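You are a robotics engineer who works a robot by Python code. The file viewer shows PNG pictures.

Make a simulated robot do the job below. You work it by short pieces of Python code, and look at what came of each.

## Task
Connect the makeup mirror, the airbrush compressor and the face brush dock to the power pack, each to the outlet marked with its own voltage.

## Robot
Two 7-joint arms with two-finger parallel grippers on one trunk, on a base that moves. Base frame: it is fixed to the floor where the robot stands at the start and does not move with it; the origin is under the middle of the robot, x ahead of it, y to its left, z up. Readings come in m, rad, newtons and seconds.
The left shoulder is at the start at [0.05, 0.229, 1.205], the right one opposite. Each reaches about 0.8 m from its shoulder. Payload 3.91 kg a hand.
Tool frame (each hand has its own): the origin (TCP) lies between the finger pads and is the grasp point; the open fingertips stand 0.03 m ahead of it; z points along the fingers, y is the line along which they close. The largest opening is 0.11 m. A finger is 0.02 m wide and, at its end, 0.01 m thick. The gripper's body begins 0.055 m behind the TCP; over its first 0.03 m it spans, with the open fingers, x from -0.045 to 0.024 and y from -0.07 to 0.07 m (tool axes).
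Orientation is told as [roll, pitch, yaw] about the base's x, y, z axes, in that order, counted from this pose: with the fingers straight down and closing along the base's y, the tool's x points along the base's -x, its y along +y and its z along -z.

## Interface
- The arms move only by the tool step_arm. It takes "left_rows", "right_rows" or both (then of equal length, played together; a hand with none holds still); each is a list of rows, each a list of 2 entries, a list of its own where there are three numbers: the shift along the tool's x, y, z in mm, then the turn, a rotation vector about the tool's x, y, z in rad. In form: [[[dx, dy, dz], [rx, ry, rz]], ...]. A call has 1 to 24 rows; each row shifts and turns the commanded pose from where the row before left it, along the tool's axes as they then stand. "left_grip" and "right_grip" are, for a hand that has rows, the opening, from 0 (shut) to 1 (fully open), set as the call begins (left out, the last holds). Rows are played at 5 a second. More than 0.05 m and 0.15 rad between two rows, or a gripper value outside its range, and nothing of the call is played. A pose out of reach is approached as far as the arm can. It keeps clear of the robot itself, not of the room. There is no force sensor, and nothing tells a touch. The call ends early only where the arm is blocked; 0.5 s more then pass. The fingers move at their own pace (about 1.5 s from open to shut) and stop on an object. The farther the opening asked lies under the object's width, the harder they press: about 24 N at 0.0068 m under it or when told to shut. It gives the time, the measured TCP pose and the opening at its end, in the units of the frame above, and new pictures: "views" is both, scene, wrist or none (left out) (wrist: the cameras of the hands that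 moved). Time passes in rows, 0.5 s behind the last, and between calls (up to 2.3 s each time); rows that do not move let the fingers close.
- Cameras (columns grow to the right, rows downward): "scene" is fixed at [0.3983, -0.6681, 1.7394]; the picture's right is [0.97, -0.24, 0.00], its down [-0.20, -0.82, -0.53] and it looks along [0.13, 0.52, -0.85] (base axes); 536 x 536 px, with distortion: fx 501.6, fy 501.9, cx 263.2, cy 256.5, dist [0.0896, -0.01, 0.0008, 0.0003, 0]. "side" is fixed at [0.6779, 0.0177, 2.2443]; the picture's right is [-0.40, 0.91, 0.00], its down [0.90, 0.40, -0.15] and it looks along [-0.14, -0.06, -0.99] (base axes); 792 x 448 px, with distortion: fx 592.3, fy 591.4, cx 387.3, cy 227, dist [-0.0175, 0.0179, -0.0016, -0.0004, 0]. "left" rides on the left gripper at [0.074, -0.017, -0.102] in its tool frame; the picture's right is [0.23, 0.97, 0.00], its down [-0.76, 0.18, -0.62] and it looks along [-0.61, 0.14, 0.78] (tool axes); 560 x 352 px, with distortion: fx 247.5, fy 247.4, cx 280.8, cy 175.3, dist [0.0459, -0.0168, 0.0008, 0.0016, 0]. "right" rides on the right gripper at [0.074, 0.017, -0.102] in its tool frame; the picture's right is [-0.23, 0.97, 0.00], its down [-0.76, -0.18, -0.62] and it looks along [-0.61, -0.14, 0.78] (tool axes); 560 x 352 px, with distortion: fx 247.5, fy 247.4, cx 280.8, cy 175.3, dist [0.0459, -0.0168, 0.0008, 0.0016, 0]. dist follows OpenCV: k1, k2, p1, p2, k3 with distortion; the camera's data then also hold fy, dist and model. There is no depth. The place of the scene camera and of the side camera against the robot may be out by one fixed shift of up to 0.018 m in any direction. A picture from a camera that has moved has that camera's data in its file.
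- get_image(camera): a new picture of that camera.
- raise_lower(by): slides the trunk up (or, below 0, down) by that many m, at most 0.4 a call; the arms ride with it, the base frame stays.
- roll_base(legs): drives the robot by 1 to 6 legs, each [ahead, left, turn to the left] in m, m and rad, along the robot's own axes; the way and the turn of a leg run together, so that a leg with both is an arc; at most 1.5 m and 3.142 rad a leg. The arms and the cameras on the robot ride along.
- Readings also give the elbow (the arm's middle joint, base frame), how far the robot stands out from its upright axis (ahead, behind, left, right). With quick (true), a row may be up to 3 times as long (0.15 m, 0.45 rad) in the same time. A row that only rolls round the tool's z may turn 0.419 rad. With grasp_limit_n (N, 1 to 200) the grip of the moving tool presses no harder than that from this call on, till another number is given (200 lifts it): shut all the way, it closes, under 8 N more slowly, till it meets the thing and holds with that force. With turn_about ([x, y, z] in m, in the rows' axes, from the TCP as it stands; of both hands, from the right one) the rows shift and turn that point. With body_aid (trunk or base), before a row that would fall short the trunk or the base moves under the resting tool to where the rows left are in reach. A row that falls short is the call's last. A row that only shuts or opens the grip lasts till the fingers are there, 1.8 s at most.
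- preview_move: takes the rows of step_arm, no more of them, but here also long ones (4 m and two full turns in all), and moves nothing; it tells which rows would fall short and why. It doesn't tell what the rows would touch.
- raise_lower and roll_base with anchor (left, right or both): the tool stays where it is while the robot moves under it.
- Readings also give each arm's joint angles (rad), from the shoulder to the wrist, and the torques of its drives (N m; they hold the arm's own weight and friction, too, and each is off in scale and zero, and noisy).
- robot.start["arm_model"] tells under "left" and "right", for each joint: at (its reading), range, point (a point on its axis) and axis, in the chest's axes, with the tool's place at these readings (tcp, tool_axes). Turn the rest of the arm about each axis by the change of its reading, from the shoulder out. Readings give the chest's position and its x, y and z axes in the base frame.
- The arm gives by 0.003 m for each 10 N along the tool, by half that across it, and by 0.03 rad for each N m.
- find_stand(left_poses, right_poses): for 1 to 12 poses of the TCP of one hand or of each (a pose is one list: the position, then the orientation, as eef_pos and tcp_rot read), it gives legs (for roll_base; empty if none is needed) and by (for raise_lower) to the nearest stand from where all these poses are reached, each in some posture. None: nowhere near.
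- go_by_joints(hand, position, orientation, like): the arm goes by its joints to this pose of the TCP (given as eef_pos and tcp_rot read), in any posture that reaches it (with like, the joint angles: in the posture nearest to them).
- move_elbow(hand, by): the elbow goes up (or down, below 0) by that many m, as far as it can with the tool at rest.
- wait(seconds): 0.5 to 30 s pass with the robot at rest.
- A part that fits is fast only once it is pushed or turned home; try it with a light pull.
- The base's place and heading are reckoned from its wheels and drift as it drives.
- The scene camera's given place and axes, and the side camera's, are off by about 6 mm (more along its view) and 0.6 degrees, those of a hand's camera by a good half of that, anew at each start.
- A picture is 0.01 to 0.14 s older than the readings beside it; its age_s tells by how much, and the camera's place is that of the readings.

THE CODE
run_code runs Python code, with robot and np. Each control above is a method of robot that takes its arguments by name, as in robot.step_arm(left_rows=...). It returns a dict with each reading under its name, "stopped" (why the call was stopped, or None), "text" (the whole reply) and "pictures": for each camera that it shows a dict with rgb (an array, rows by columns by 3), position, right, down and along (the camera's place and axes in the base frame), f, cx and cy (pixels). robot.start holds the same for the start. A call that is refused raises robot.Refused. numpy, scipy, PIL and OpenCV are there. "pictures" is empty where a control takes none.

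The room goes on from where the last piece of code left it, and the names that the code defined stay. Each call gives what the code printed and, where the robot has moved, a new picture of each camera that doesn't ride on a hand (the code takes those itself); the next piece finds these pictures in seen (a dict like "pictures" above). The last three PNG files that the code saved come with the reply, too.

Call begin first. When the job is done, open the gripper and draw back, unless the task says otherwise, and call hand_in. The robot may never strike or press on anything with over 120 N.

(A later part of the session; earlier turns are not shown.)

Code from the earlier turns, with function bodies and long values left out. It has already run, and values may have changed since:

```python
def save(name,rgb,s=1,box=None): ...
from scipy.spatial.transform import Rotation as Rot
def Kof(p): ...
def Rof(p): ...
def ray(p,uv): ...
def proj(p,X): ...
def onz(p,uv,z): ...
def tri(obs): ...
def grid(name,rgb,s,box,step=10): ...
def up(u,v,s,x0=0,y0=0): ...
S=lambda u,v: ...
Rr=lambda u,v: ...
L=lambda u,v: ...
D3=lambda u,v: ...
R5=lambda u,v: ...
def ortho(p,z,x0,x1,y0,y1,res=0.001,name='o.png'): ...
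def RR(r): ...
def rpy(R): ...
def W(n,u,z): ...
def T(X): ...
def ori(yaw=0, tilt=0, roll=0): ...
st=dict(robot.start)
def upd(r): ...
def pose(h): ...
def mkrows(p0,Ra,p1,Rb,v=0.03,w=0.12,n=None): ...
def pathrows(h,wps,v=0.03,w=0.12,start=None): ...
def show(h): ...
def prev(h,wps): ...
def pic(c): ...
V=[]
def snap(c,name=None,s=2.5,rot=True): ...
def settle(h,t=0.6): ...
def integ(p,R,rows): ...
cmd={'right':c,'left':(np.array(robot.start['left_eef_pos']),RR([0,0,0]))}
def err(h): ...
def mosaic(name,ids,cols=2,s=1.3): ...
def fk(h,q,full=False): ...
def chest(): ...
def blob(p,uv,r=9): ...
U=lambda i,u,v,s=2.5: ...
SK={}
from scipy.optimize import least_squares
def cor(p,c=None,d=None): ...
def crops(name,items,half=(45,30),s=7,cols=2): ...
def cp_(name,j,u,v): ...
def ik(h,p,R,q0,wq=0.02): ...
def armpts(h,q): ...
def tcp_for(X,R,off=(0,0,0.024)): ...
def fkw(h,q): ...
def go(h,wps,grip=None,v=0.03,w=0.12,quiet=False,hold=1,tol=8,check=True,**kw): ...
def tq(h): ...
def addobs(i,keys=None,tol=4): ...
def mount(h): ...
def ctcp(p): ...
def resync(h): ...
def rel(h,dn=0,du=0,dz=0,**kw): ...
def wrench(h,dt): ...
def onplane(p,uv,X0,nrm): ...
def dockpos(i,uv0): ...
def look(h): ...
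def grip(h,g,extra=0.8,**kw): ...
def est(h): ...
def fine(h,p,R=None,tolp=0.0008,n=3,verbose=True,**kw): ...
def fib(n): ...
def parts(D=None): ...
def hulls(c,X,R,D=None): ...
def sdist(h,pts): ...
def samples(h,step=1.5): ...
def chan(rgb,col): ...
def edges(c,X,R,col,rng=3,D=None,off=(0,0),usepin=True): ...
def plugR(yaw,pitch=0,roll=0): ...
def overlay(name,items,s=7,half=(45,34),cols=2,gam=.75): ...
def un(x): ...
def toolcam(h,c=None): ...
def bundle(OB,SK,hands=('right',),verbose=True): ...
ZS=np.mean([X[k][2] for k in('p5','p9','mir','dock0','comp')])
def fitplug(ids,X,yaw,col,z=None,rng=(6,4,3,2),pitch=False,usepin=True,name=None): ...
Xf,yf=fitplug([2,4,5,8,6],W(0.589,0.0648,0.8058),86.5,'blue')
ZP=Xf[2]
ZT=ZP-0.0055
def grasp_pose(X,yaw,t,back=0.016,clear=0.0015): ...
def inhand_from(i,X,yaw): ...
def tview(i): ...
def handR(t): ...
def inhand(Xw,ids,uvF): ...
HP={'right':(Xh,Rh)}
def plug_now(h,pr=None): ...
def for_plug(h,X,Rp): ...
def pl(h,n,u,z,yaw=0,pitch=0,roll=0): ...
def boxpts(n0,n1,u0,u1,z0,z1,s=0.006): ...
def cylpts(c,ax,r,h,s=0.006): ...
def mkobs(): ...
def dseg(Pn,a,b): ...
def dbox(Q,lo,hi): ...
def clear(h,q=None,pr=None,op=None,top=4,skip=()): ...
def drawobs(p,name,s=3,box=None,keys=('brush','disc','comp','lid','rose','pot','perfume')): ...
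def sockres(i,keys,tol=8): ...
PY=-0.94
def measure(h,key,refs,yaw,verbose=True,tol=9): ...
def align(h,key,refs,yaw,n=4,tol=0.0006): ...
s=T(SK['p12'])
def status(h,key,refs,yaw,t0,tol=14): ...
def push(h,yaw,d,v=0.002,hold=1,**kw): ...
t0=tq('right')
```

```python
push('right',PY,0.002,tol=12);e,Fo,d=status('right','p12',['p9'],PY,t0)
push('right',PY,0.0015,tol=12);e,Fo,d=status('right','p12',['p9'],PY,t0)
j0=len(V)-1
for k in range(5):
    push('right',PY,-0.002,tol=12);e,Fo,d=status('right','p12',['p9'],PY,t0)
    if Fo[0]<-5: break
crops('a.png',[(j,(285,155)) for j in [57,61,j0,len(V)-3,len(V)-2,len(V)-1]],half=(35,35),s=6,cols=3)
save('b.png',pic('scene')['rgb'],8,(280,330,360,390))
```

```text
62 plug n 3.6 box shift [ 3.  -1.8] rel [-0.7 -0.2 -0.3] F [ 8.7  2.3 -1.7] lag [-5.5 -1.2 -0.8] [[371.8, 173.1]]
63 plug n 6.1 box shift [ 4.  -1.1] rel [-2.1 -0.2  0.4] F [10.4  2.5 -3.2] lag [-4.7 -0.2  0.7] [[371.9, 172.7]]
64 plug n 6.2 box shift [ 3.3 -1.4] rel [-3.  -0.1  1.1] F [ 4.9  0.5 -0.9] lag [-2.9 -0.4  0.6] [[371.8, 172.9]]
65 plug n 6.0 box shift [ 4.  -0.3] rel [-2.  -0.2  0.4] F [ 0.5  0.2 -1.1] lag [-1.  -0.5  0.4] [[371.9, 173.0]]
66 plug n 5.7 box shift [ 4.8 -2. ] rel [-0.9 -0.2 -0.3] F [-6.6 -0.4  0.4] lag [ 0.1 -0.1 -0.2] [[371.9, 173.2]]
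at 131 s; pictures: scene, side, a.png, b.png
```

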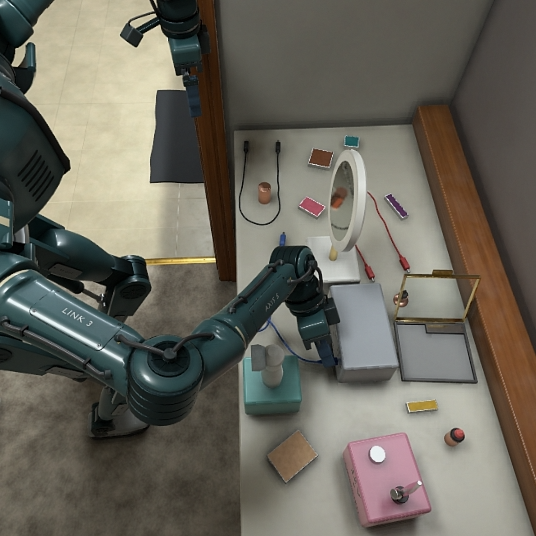

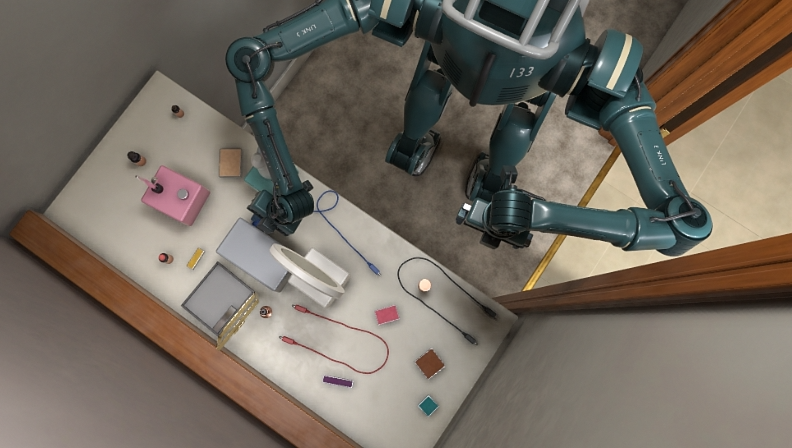

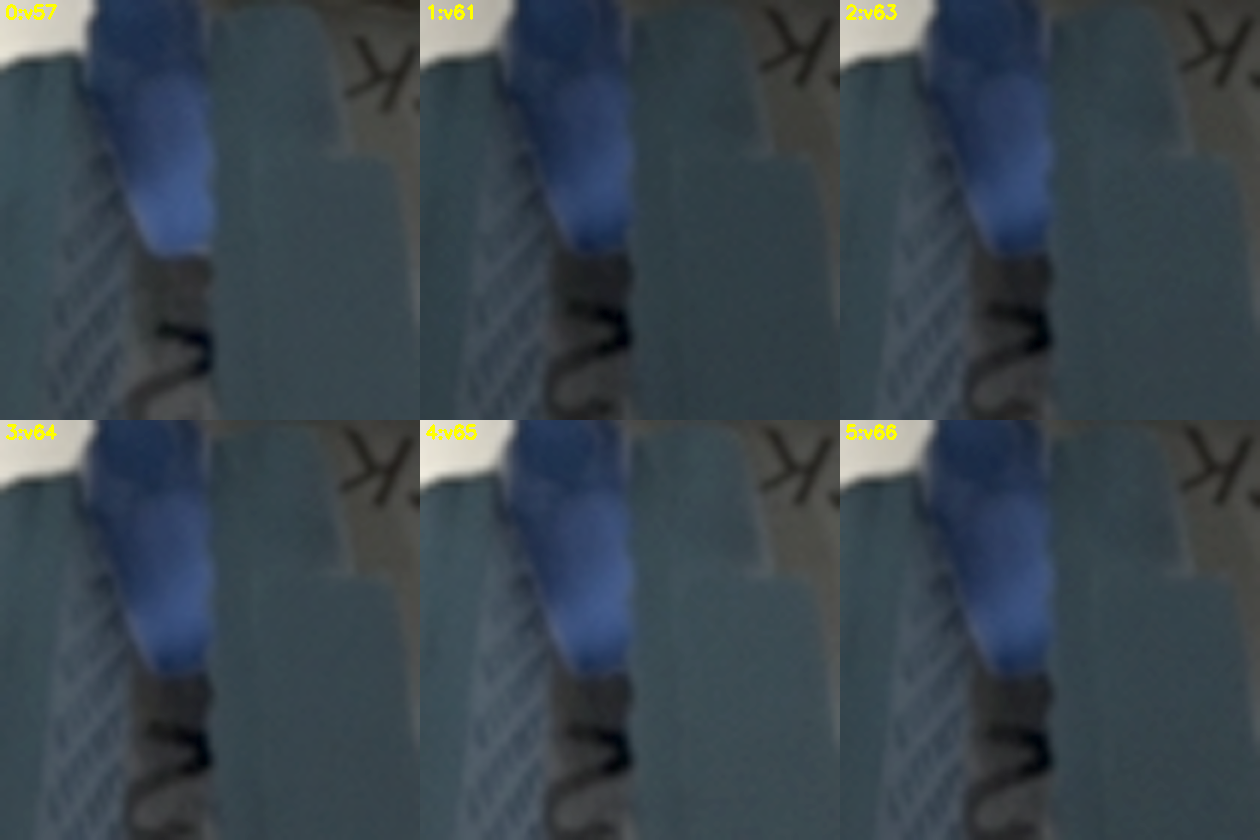

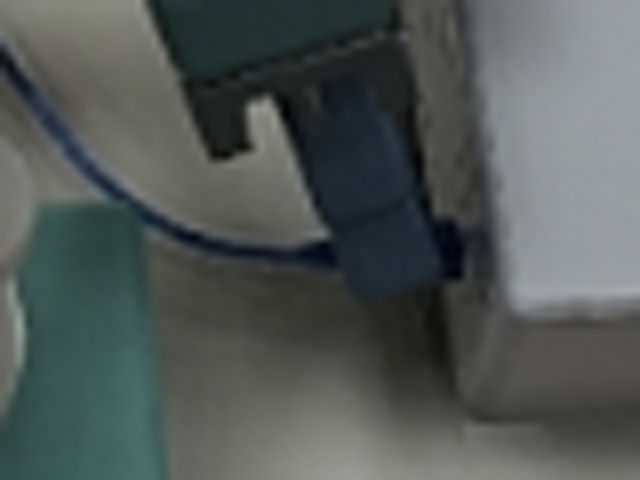

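```python
for k in range(2):
    push('right',PY,-0.0015,tol=12);e,Fo,d=status('right','p12',['p9'],PY,t0)
save('b.png',pic('scene')['rgb'],8,(280,330,360,390))
```

```text
67 plug n 4.2 box shift [ 2.3 -0.6] rel [-1.9 -0.   0.8] F [-6.9 -1.   1.4] lag [ 0.5 -1.4  0.8] [[372.0, 173.7]]
68 plug n 2.8 box shift [2.3 1.8] rel [-0.5  0.1  0.4] F [-7.6 -0.6  1.9] lag [ 0.9 -0.3  1.1] [[372.1, 174.6]]
at 133 s; pictures: scene, side, b.png
```

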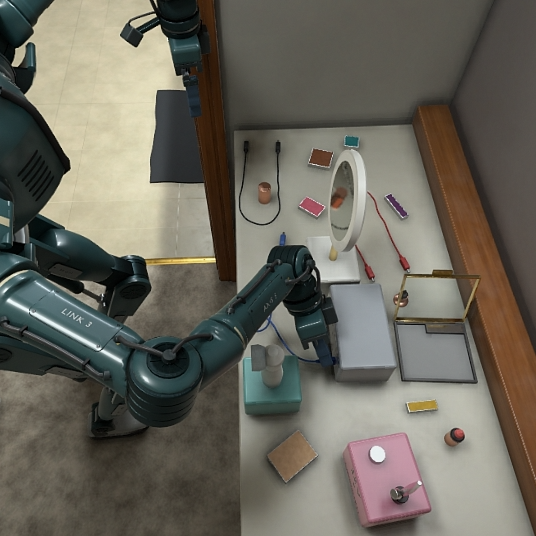

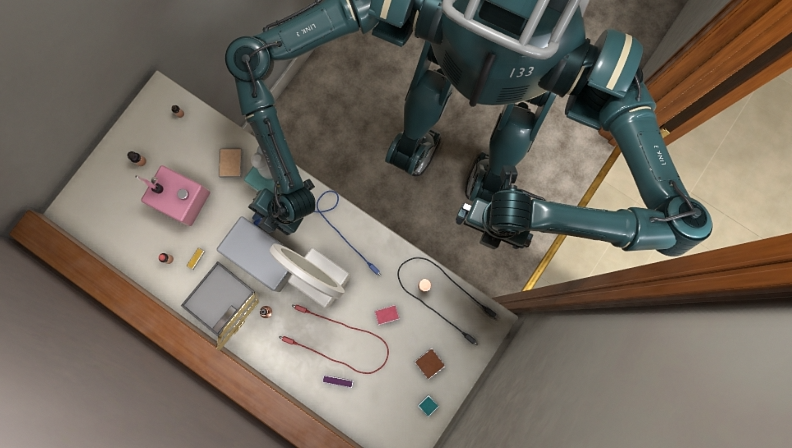

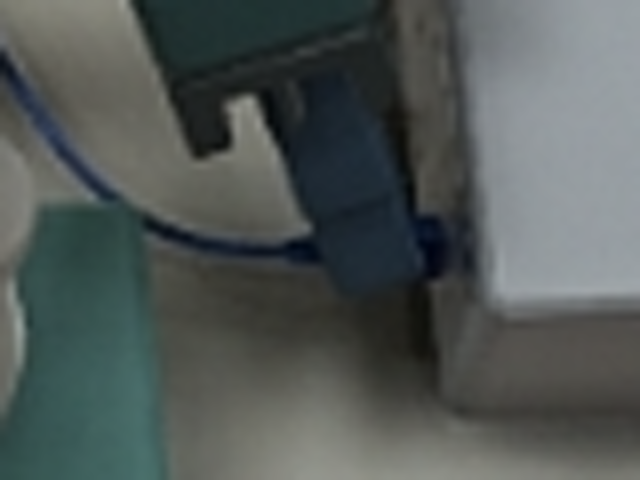

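```python
j1=len(V)-1
for k in range(4):
    push('right',PY,0.002,tol=12);e,Fo,d=status('right','p12',['p9'],PY,t0)
j2=len(V)-1
push('right',PY,-0.003,tol=12);e,Fo,d=status('right','p12',['p9'],PY,t0)
grip('right',0.3,extra=0.5);j3=look('right')
crops('a.png',[(j,(285,155)) for j in [63,j1,j2,j3]],half=(40,40),s=7,cols=2)
```

```text
69 plug n 2.7 box shift [1.7 0.6] rel [-0.9  0.1  0.6] F [-1.5 -0.5  0.2] lag [-1.  -0.1  1.3] [[372.2, 174.5]]
70 plug n 1.7 box shift [ 2.6 -0.3] rel [ 0.9 -0.  -0.6] F [ 5.1 -0.4 -2.8] lag [-2.9  0.   1.3] [[372.1, 174.5]]
71 plug n 3.5 box shift [ 3.3 -0.5] rel [-0.2  0.  -0. ] F [ 7.   0.2 -3. ] lag [-5.   0.2  1.4] [[372.1, 174.2]]
72 plug n 3.9 box shift [2.4 0.9] rel [-1.5  0.1  0.6] F [ 7.3 -1.  -1.6] lag [-5.5  0.9  1. ] [[372.2, 174.0]]
73 plug n 4.9 box shift [3.1 0.4] rel [-1.8  0.2  0.9] F [ 4.5 -0.4 -1.4] lag [-2.6  0.8  0.9] [[372.2, 174.0]]
grip 0.3 t 137.2 0.0328 -> 0.0328
at 138 s; pictures: scene, side, a.png
```

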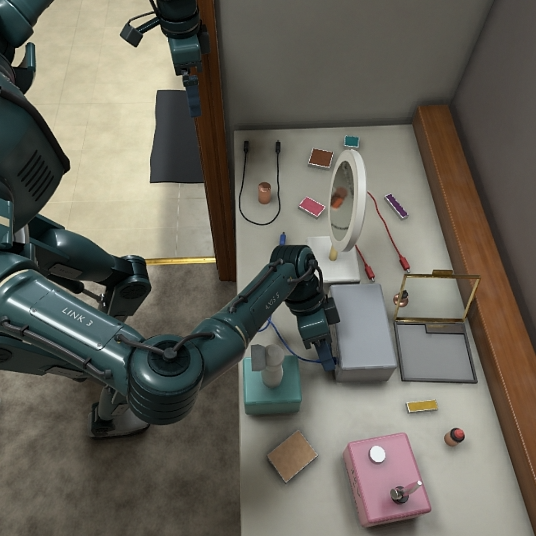

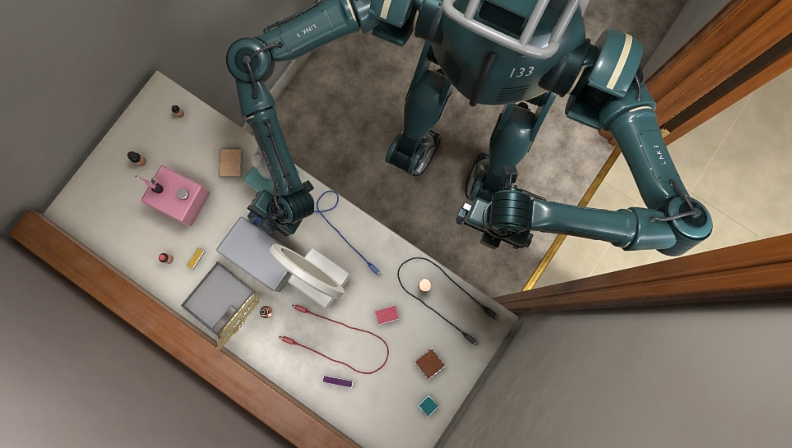

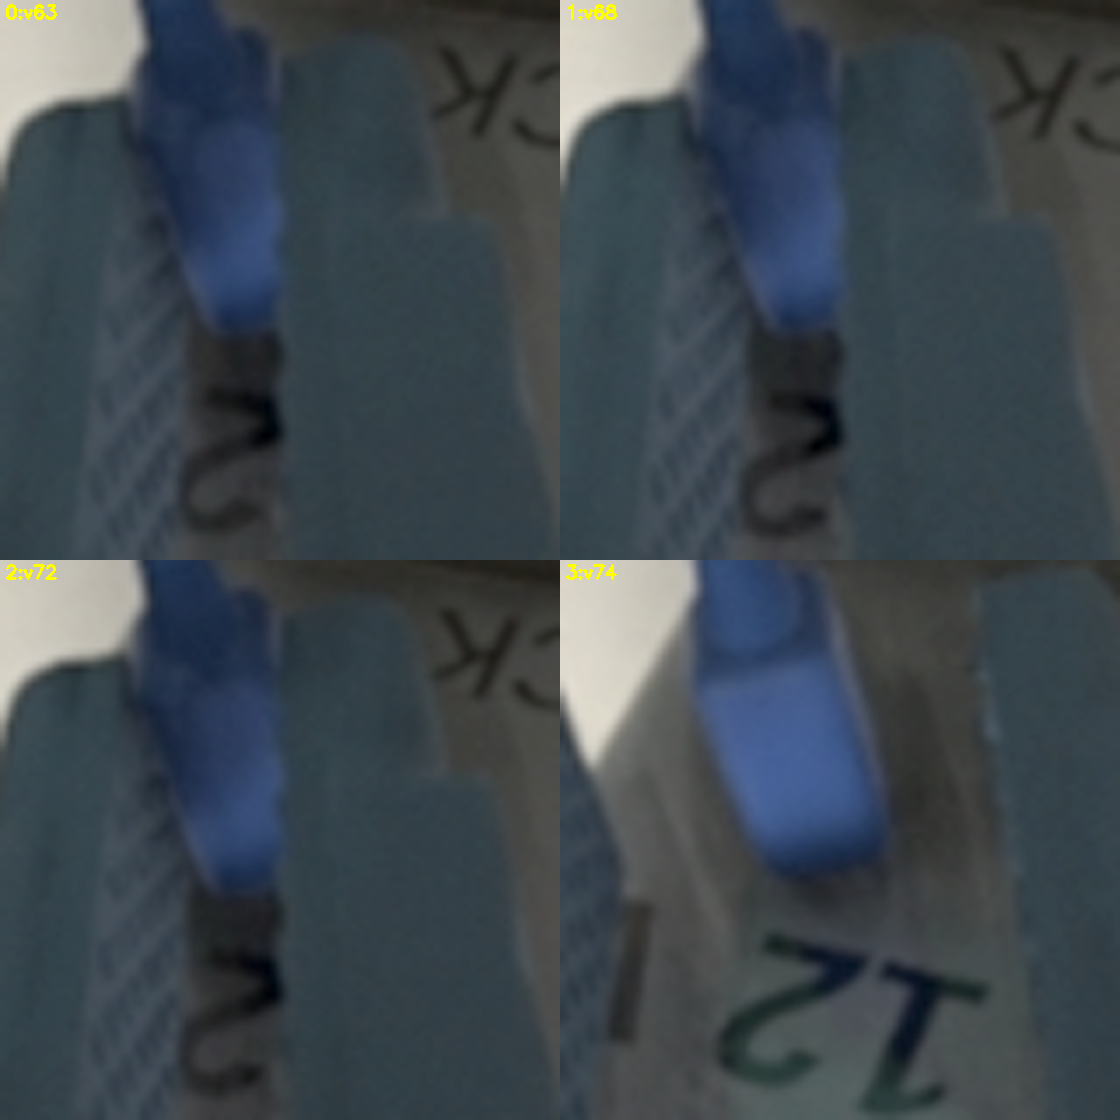

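```python
resync('right')
p,R=cmd['right']
wps=[(p+W(-0.003,0.012,0.025),None),(p+W(-0.02,0.05,0.05),None),(W(0.57,-0.13,0.92),ori(-10,20))]
for q,Q in wps: print(clear('right',pr=(q,R if Q is None else Q),top=3))
go('right',wps[:1],v=0.008,quiet=True);go('right',wps[1:],v=0.02,grip=0.9,hold=3)
i=look('right');save('a.png',V[i]['rgb'],2.5);sockres(i,['p5','p9','mir'])
save('b.png',pic('scene')['rgb'],5,(220,220,400,400))
```

```text
[(3, 'fing', 'pack'), (21, 'wrist', 'disc'), (27, 'fore', 'disc')]
[(15, 'motor', 'disc'), (20, 'fing', 'pack'), (27, 'wrist', 'disc')]
[(41, 'fing', 'mirbase'), (55, 'motor', 'disc'), (69, 'body', 'disc')]
right T [ 0.5692 -0.1295  0.9195] yaw -10.3 tilt 19.7 roll 0.1 open 0.0995 elbowT [ 0.3887 -0.3923  1.133 ] q [ 1.44  0.89 -1.61  1.92  1.1  -1.42  1.45] chest z 1.1584 t 141.1
p5 px [304.3363 153.5299] res [-0.6  1.2] d on z [ 1.5 -1.2  0. ] d on face [-0.  -0.8  1.1] dia 5.7
p9 px [254.0184 169.059 ] res [-0.1  1.6] d on z [ 2.6 -1.5  0. ] d on face [ 0.  -0.1  2. ] dia 5.3
mir px [410.2189  90.4222] res [ 1.2 -1.1] d on z [-0.7  0.8  0. ] d on face [ 0.   1.  -0.7] dia 8.5
at 141 s; pictures: scene, side, a.png, b.png
```

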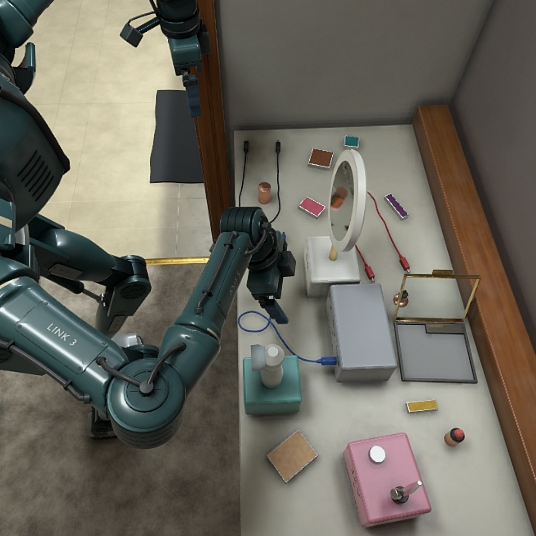

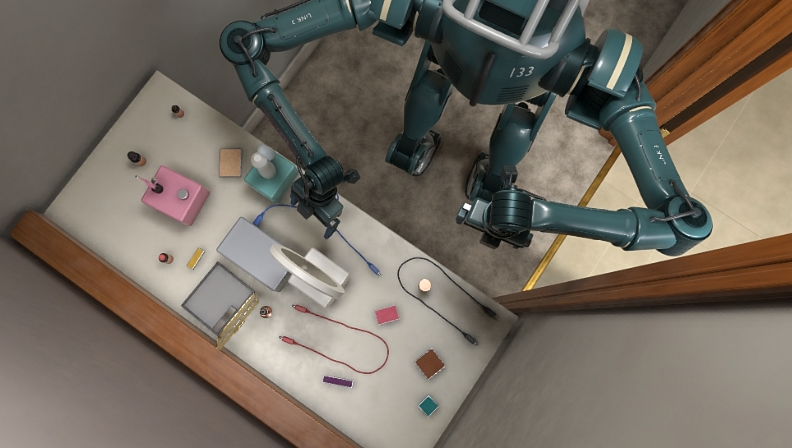

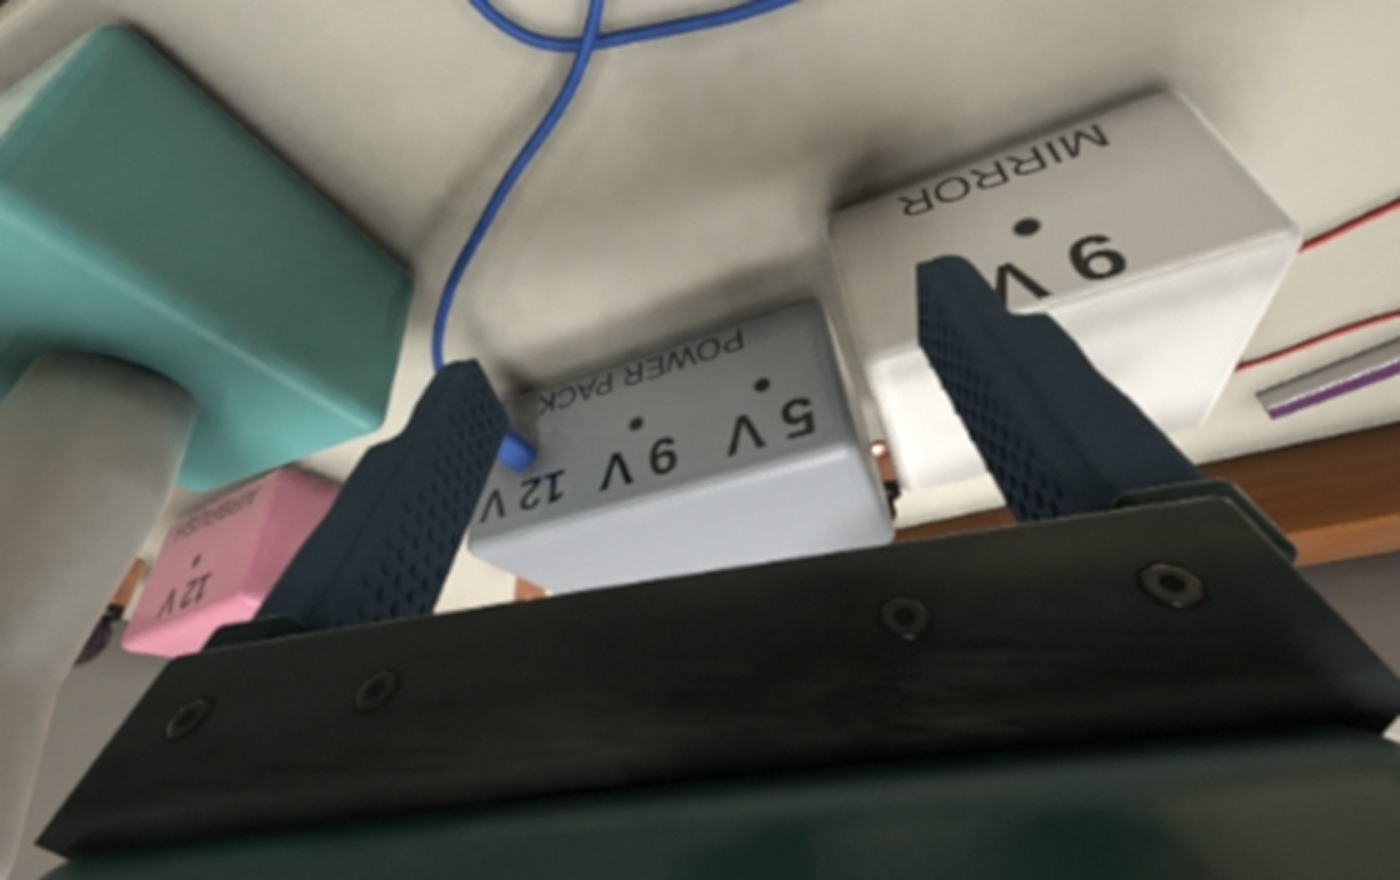

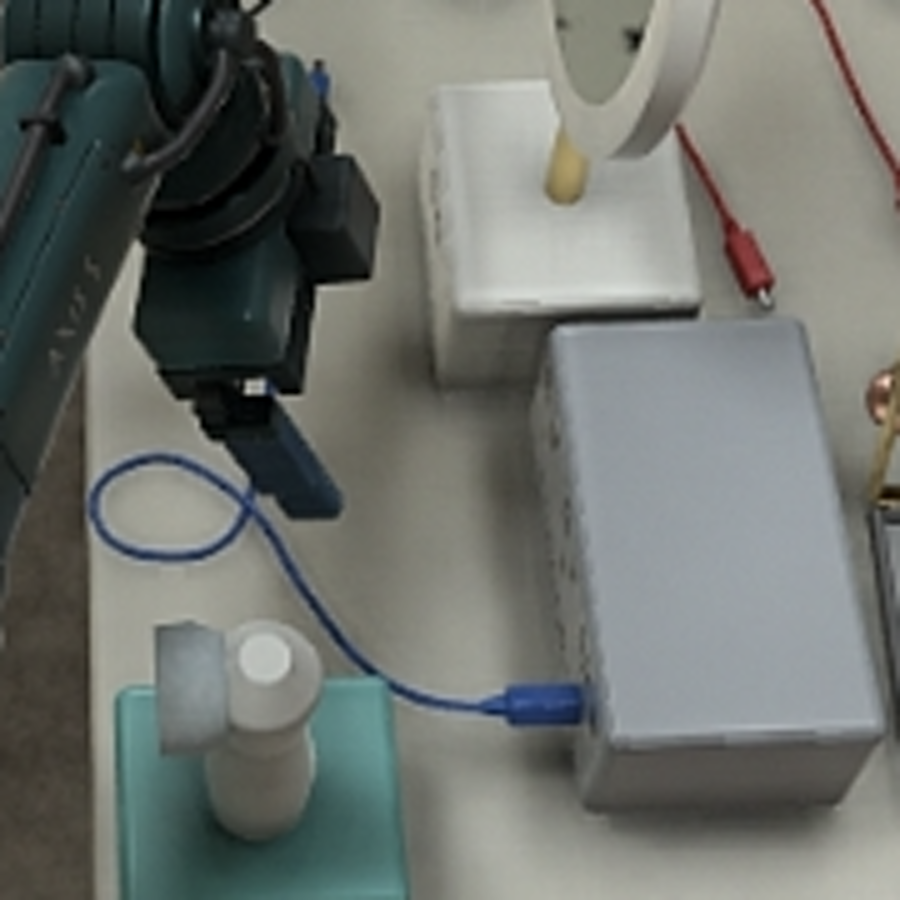

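```python
SK['p9']=W(0.6653,-0.1915,ZS);PY=0.2;SK['p5']=SK['p9']+plugR(PY)[:,1]*0.055;SK['p12']=SK['p9']-plugR(PY)[:,1]*0.055
OBS=mkobs()
for t in(12,16,20):
    pg,Rg=grasp_pose(Xf,yf,t);print(t,clear('right',pr=(pg,Rg),op=0.035),clear('right',pr=(pg+[0,0,.04],Rg),op=0.035,top=2))
pg,Rg=grasp_pose(Xf,yf,16)
go('right',[(W(0.54,-0.04,0.92),ori(45,18)),(W(0.56,0.03,0.90),Rg),(pg+[0,0,0.045],Rg)],grip=0.33,hold=3);print(clear('right'))
i=look('right');save('a.png',V[i]['rgb'],2.5);Xa,ya=fitplug([i],Xf,yf,'blue',z=ZP,name='b.png')
```

```text
12 [(5, 'carr', 'mirbase'), (8, 'body', 'mirbase'), (8, 'fing', 'mirbase'), (18, 'wrist', 'disc')] [(12, 'body', 'disc'), (15, 'fing', 'mirbase')]
16 [(4, 'carr', 'mirbase'), (5, 'body', 'mirbase'), (6, 'fing', 'mirbase'), (18, 'wrist', 'disc')] [(12, 'body', 'disc'), (13, 'fing', 'mirbase')]
20 [(2, 'carr', 'mirbase'), (3, 'body', 'mirbase'), (6, 'fing', 'mirbase'), (18, 'wrist', 'disc')] [(11, 'fing', 'mirbase'), (12, 'body', 'disc')]
right T [0.5856 0.0393 0.8742] yaw 86.3 tilt 15.9 roll 0.2 open 0.0368 elbowT [ 0.44   -0.2708  1.1009] q [ 1.39  0.46 -1.6   1.4   1.54 -1.18 -0.4 ] chest z 1.1511 t 145.4
[(14, 'body', 'disc'), (14, 'fing', 'mirbase'), (21, 'wrist', 'disc'), (26, 'fore', 'disc')]
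plug [0.5914 0.0648 0.8065] yaw 80.1 pitch 0.0 rms 0.26 n 69
at 145 s; pictures: scene, side, a.png, b.png
```

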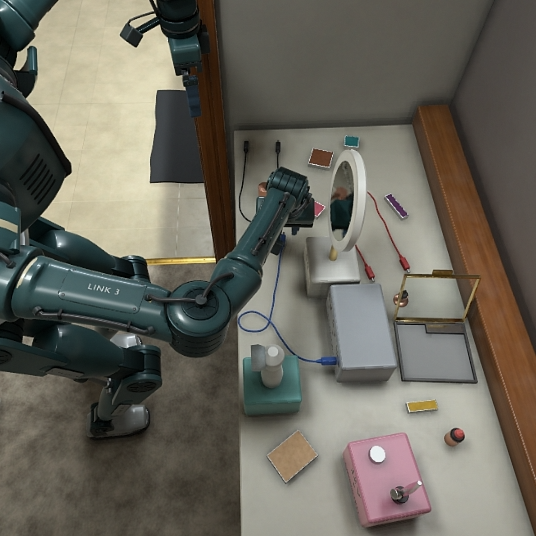

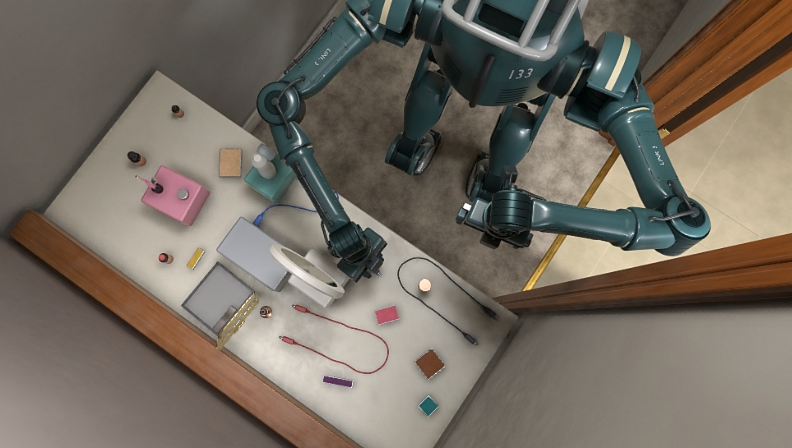

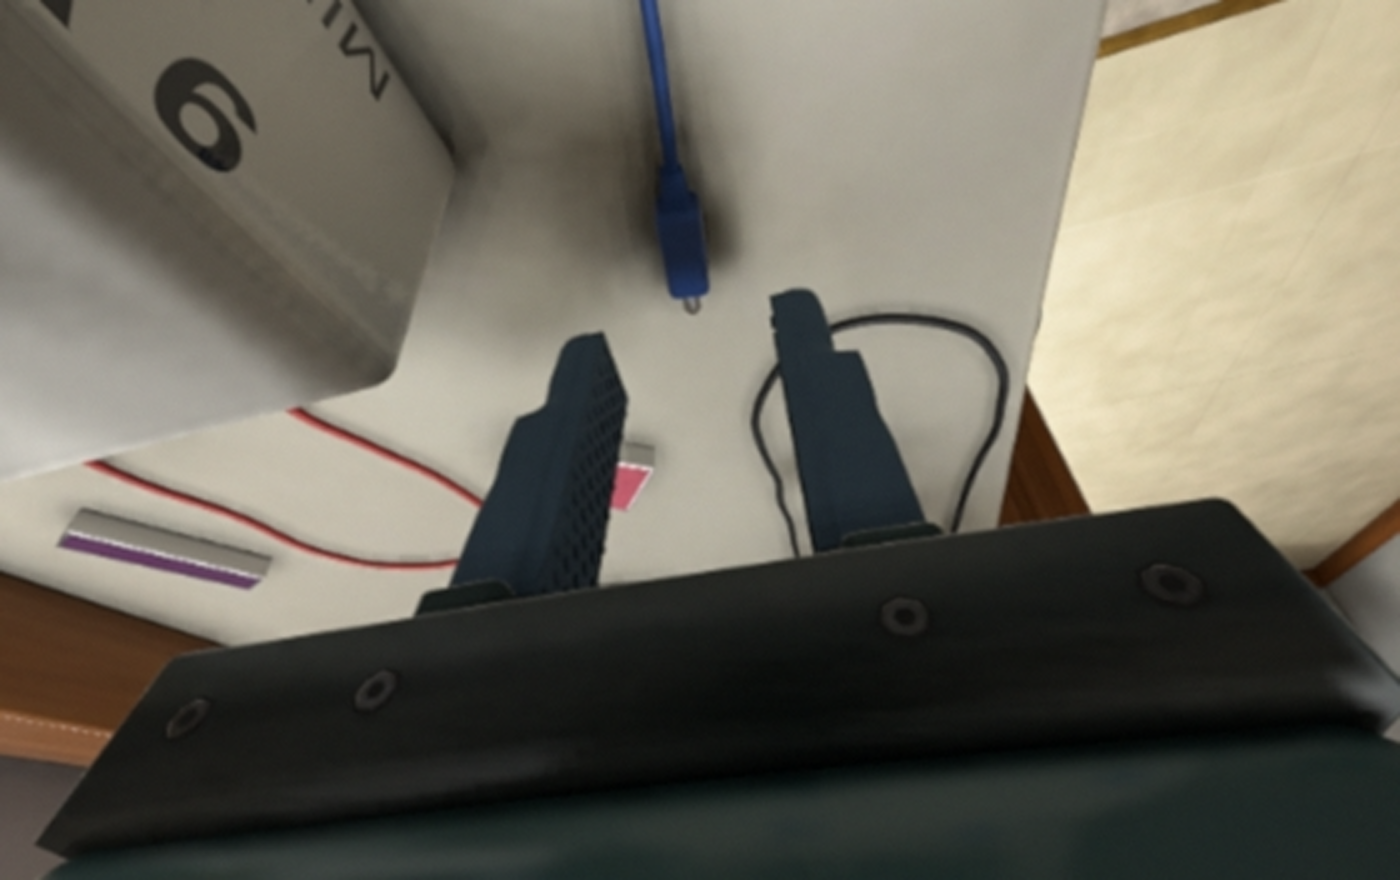

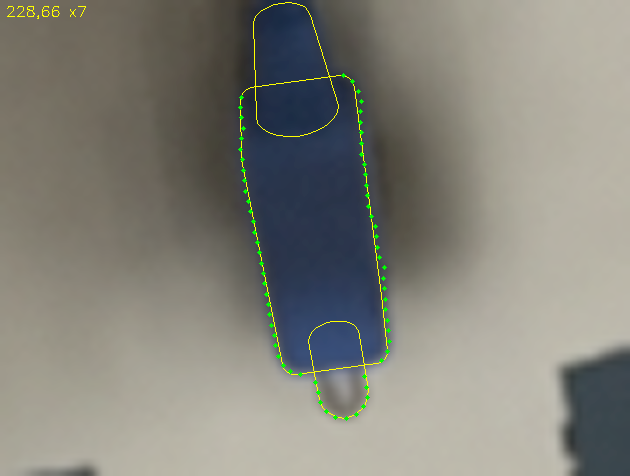

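```python
def grasp_pose(X,yaw,t,back=0.016,clear=0.0015,hy=None,roll=0):
    R=ori(yaw if hy is None else hy,t);d=plugR(yaw)[:,0]
    R=Rot.from_rotvec(d*np.radians(roll)).as_matrix()@R
    ztip=ZT+clear+0.01*np.sin(np.radians(t))
    c=X-d*back;tip=c+R[:,2]*(ztip-c[2])/R[2,2]
    return tip-R[:,2]*0.03,R
for t,hy,ro in[(10,86,0),(10,86,-5),(14,86,-6),(14,84,-8),(6,86,-4)]:
    pg,Rg=grasp_pose(Xa,ya,t,hy=hy,roll=ro);print(t,hy,ro,T(pg),clear('right',pr=(pg,Rg),op=0.03))
```

```text
10 86 0 [0.5883 0.0442 0.8338] [(7, 'carr', 'mirbase'), (9, 'body', 'mirbase'), (12, 'fing', 'mirbase'), (18, 'fore', 'disc')]
10 86 -5 [0.586  0.0446 0.8338] [(11, 'carr', 'mirbase'), (13, 'body', 'mirbase'), (17, 'fing', 'mirbase'), (34, 'wrist', 'disc')]
14 86 -6 [0.5853 0.0427 0.834 ] [(9, 'carr', 'mirbase'), (12, 'body', 'mirbase'), (16, 'fing', 'mirbase'), (36, 'motor', 'mirbase')]
14 84 -8 [0.5842 0.0429 0.8339] [(11, 'carr', 'mirbase'), (14, 'body', 'mirbase'), (18, 'fing', 'mirbase'), (39, 'motor', 'mirbase')]
6 86 -4 [0.5866 0.0465 0.8334] [(14, 'body', 'mirbase'), (15, 'carr', 'mirbase'), (20, 'fing', 'mirbase'), (32, 'fore', 'disc')]
at 145 s; pictures: none, as the robot has not moved
```

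```python
def winmask(h,p):
    # picture points that the near finger hides when the hand is shut on a plug
    if h=='right': return (p[:,0]<282.5)|(p[:,1]<121)
    return (p[:,0]>WINL[0])|(p[:,1]<WINL[1])
def fit_inhand(i,X0,t,col,name=None,prior=(0.0012,3.0),rng=(4,3,2)):
    h=V[i]['cam'];c=tview(i);x0=np.r_[X0[0]*1000,0,X0[2]*1000,t];x=x0.copy()
    un=lambda x:(x[:3]/1000,handR(x[3]))
    for rg in rng:
        X,R=un(x);E=edges(c,X,R,col,rg,usepin=False)[0];E=E[winmask(h,E)]
        def f(x):
            X,R=un(x);return np.r_[sdist(hulls(c,X,R)[0],E)/0.8,(x-x0)/np.array([prior[0]*1000,0.5,prior[0]*1000,prior[1]])]
        s=least_squares(f,x,loss='soft_l1',f_scale=1.);x=s.x
    X,R=un(x);print('in hand',np.round(x0,1),'->',np.round(x,1),'n',len(E))
    if name: overlay(name,[(c,X,R,E)],s=10,half=(30,40))
    return X,R
def pick(h,X,yaw,col,t,hy=None,roll=0,back=0.016,lift=0.025,z=None):
    z=z or ZP
    pg,Rg=grasp_pose(X,yaw,t,hy=hy,roll=roll,back=back)
    go(h,[(pg+[0,0,0.014],Rg)],v=0.012,quiet=True,hold=2)
    fine(h,pg+[0,0,0.014],Rg,n=2,tolp=0.001)
    i=look(h);X1,y1=fitplug([i],X,yaw,col,z=z,rng=(4,3,2))
    Xw=(X+X1)/2;pg2,_=grasp_pose(X1,y1,t,hy=hy if hy is not None else yaw,roll=roll,back=back)
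    a,_=est(h);go(h,[(cmd[h][0]+pg2-a-[0,0,0.0008],None)],v=0.004,quiet=True,hold=2)
    print('at grasp',T(est(h)[0]-pg2)*1000,clear(h,top=2))
    i0=look(h);grip(h,0.0,extra=1.5);i1=look(h)
    pr=np.mean([R.T@(Xw-p) for i in(i0,i1) for p,R in(ctcp(V[i]),V[i]['tcp'])],0)
    rel(h,dz=lift,v=0.01,hold=2);i2=look(h)
    HP[h]=fit_inhand(i2,pr,t,col,name='b.png',prior=(0.0008,1.5))
    crops('a.png',[(i0,(281,145)),(i1,(281,145)),(i2,(281,145))],half=(40,50),s=6,cols=3)
    return i0,i1,i2
fit_inhand(43,np.array([-0.0147,0,0.036]),18.2,'blue',name='c.png',prior=(0.0008,1.5))
pick('right',Xa,ya,'blue',10,hy=85,roll=-3)
```

```text
in hand [-14.7   0.   36.   18.2] -> [-15.6  -0.1  35.7  19. ] n 22
fine 1 [0.0584 0.7793 1.7492] [-0.0828  0.1729  0.11  ]
plug [0.5897 0.0641 0.8065] yaw 79.9 pitch 0.0 rms 0.32 n 73
at grasp [-0.5776  0.6338 -1.3252] [(8, 'carr', 'mirbase'), (11, 'body', 'mirbase')]
grip 0.0 t 150.3 0.011 -> 0.011
right T [0.5846 0.0422 0.8581] yaw 85.5 tilt 9.6 roll -2.9 open 0.011 elbowT [ 0.4452 -0.2528  1.1004] q [ 1.41  0.4  -1.66  1.38  1.45 -1.21 -0.3 ] chest z 1.1515 t 152.9
in hand [-16.3   0.   30.   10. ] -> [-15.3  -0.3  30.4  10.2] n 17
at 153 s; pictures: scene, side, c.png, b.png, a.png
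```

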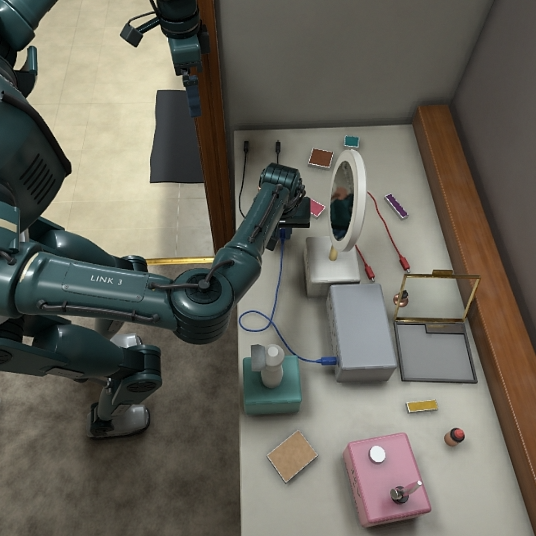

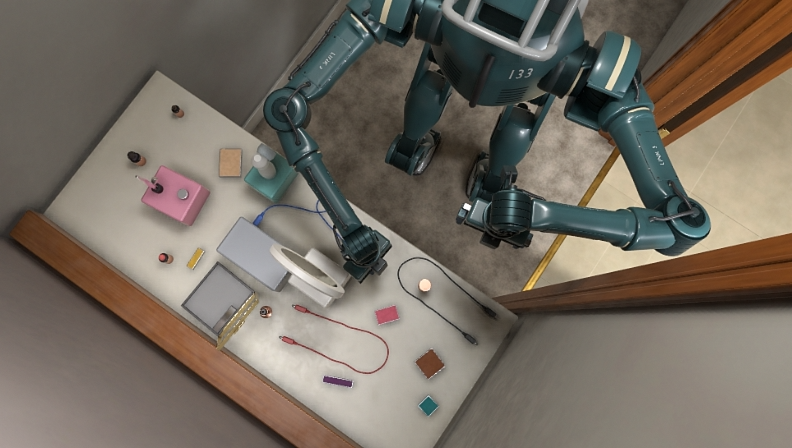

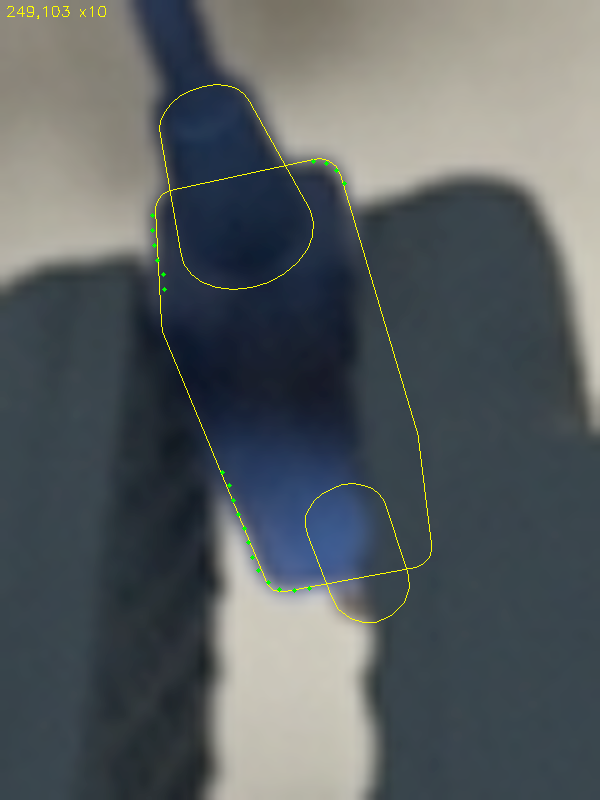

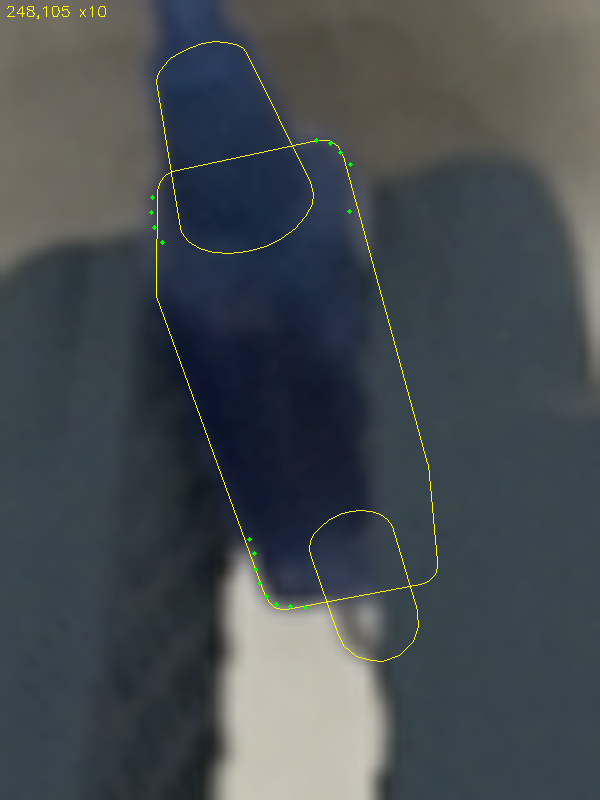

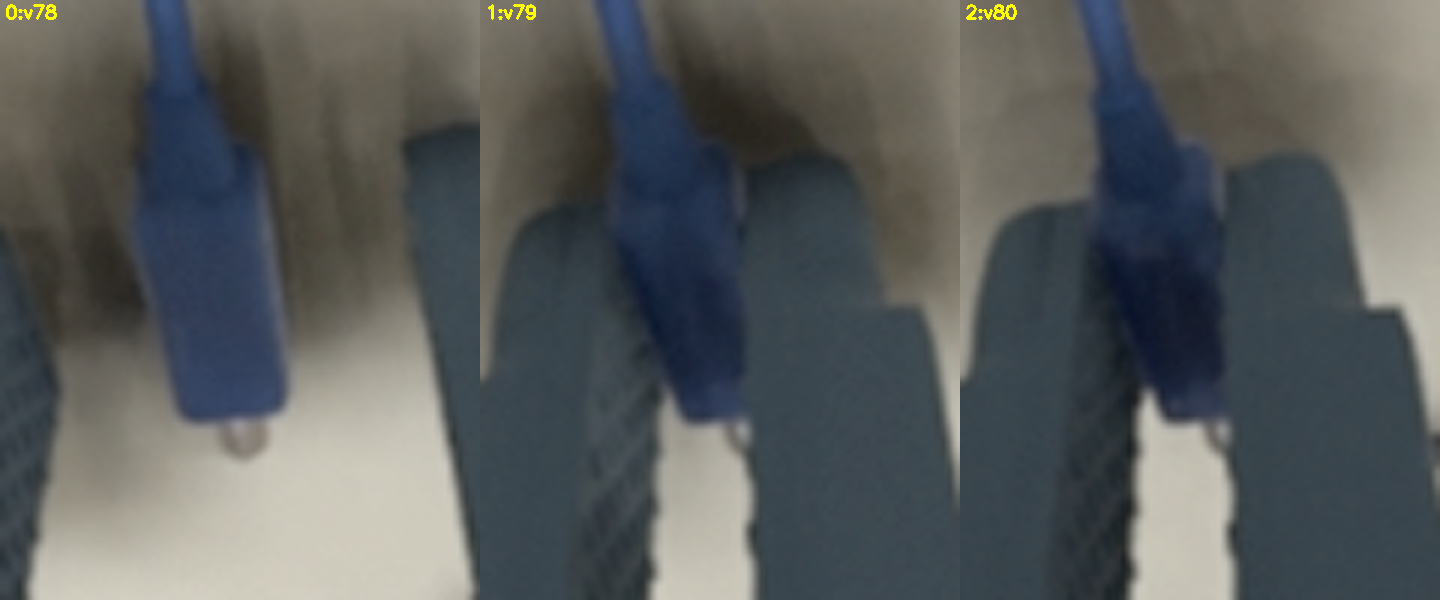

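```python
def chk(h,wps,top=2):
    q=st[h+'_joint angles'];p0,Ra=cmd[h];worst=[]
    for p,R in wps:
        R=Ra if R is None else R
        rows=mkrows(p0,Ra,p,R,v=0.04,w=0.3);cur=(p0,Ra);w=[]
        for r in rows:
            cur=integ(*cur,[r]);q,e=ik(h,*cur,q);w+=clear(h,q=q,pr=cur,top=2)
        print(np.round(T(p),3),'ikerr %.3f'%e,sorted(set(w))[:top],np.round(q,1));p0,Ra=p,R
wps=[pl('right',0.55,0.04,0.86,80),pl('right',0.54,-0.03,0.93,50,10),pl('right',0.56,-0.13,1.04,20,25),pl('right',0.61,-0.21,1.15,0,45)]
chk('right',wps)
go('right',wps,hold=3)
save('a.png',pic('scene')['rgb'],3,(150,150,450,480));save('b.png',pic('side')['rgb'],4,(160,100,420,300));save('c.png',pic('right')['rgb'],2)
```

```text
[0.546 0.02  0.887] ikerr 0.000 [(37, 'body', 'disc'), (39, 'fing', 'mirbase')] [ 1.4  0.5 -1.6  1.6  1.5 -1.3 -0.1]
[ 0.524 -0.049  0.953] ikerr 0.000 [(59, 'body', 'disc'), (63, 'carr', 'disc')] [ 1.5  0.9 -1.6  2.   1.4 -1.2  0.5]
[ 0.532 -0.14   1.056] ikerr 0.000 [(96, 'body', 'disc'), (97, 'fing', 'disc')] [ 1.7  1.2 -1.4  2.3  1.2 -1.3  1. ]
[ 0.576 -0.21   1.155] ikerr 0.000 [(87, 'fing', 'disc'), (88, 'fing', 'disc')] [ 1.8  1.3 -1.4  2.2  1.  -1.4  1.1]
right T [ 0.5762 -0.2083  1.1556] yaw 0.0 tilt 54.7 roll -0.0 open 0.011 elbowT [ 0.3002 -0.4696  1.1833] q [ 1.74  1.27 -1.35  2.24  0.98 -1.44  1.14] chest z 1.1571 t 157.0
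at 157 s; pictures: scene, side, a.png, b.png, c.png
```

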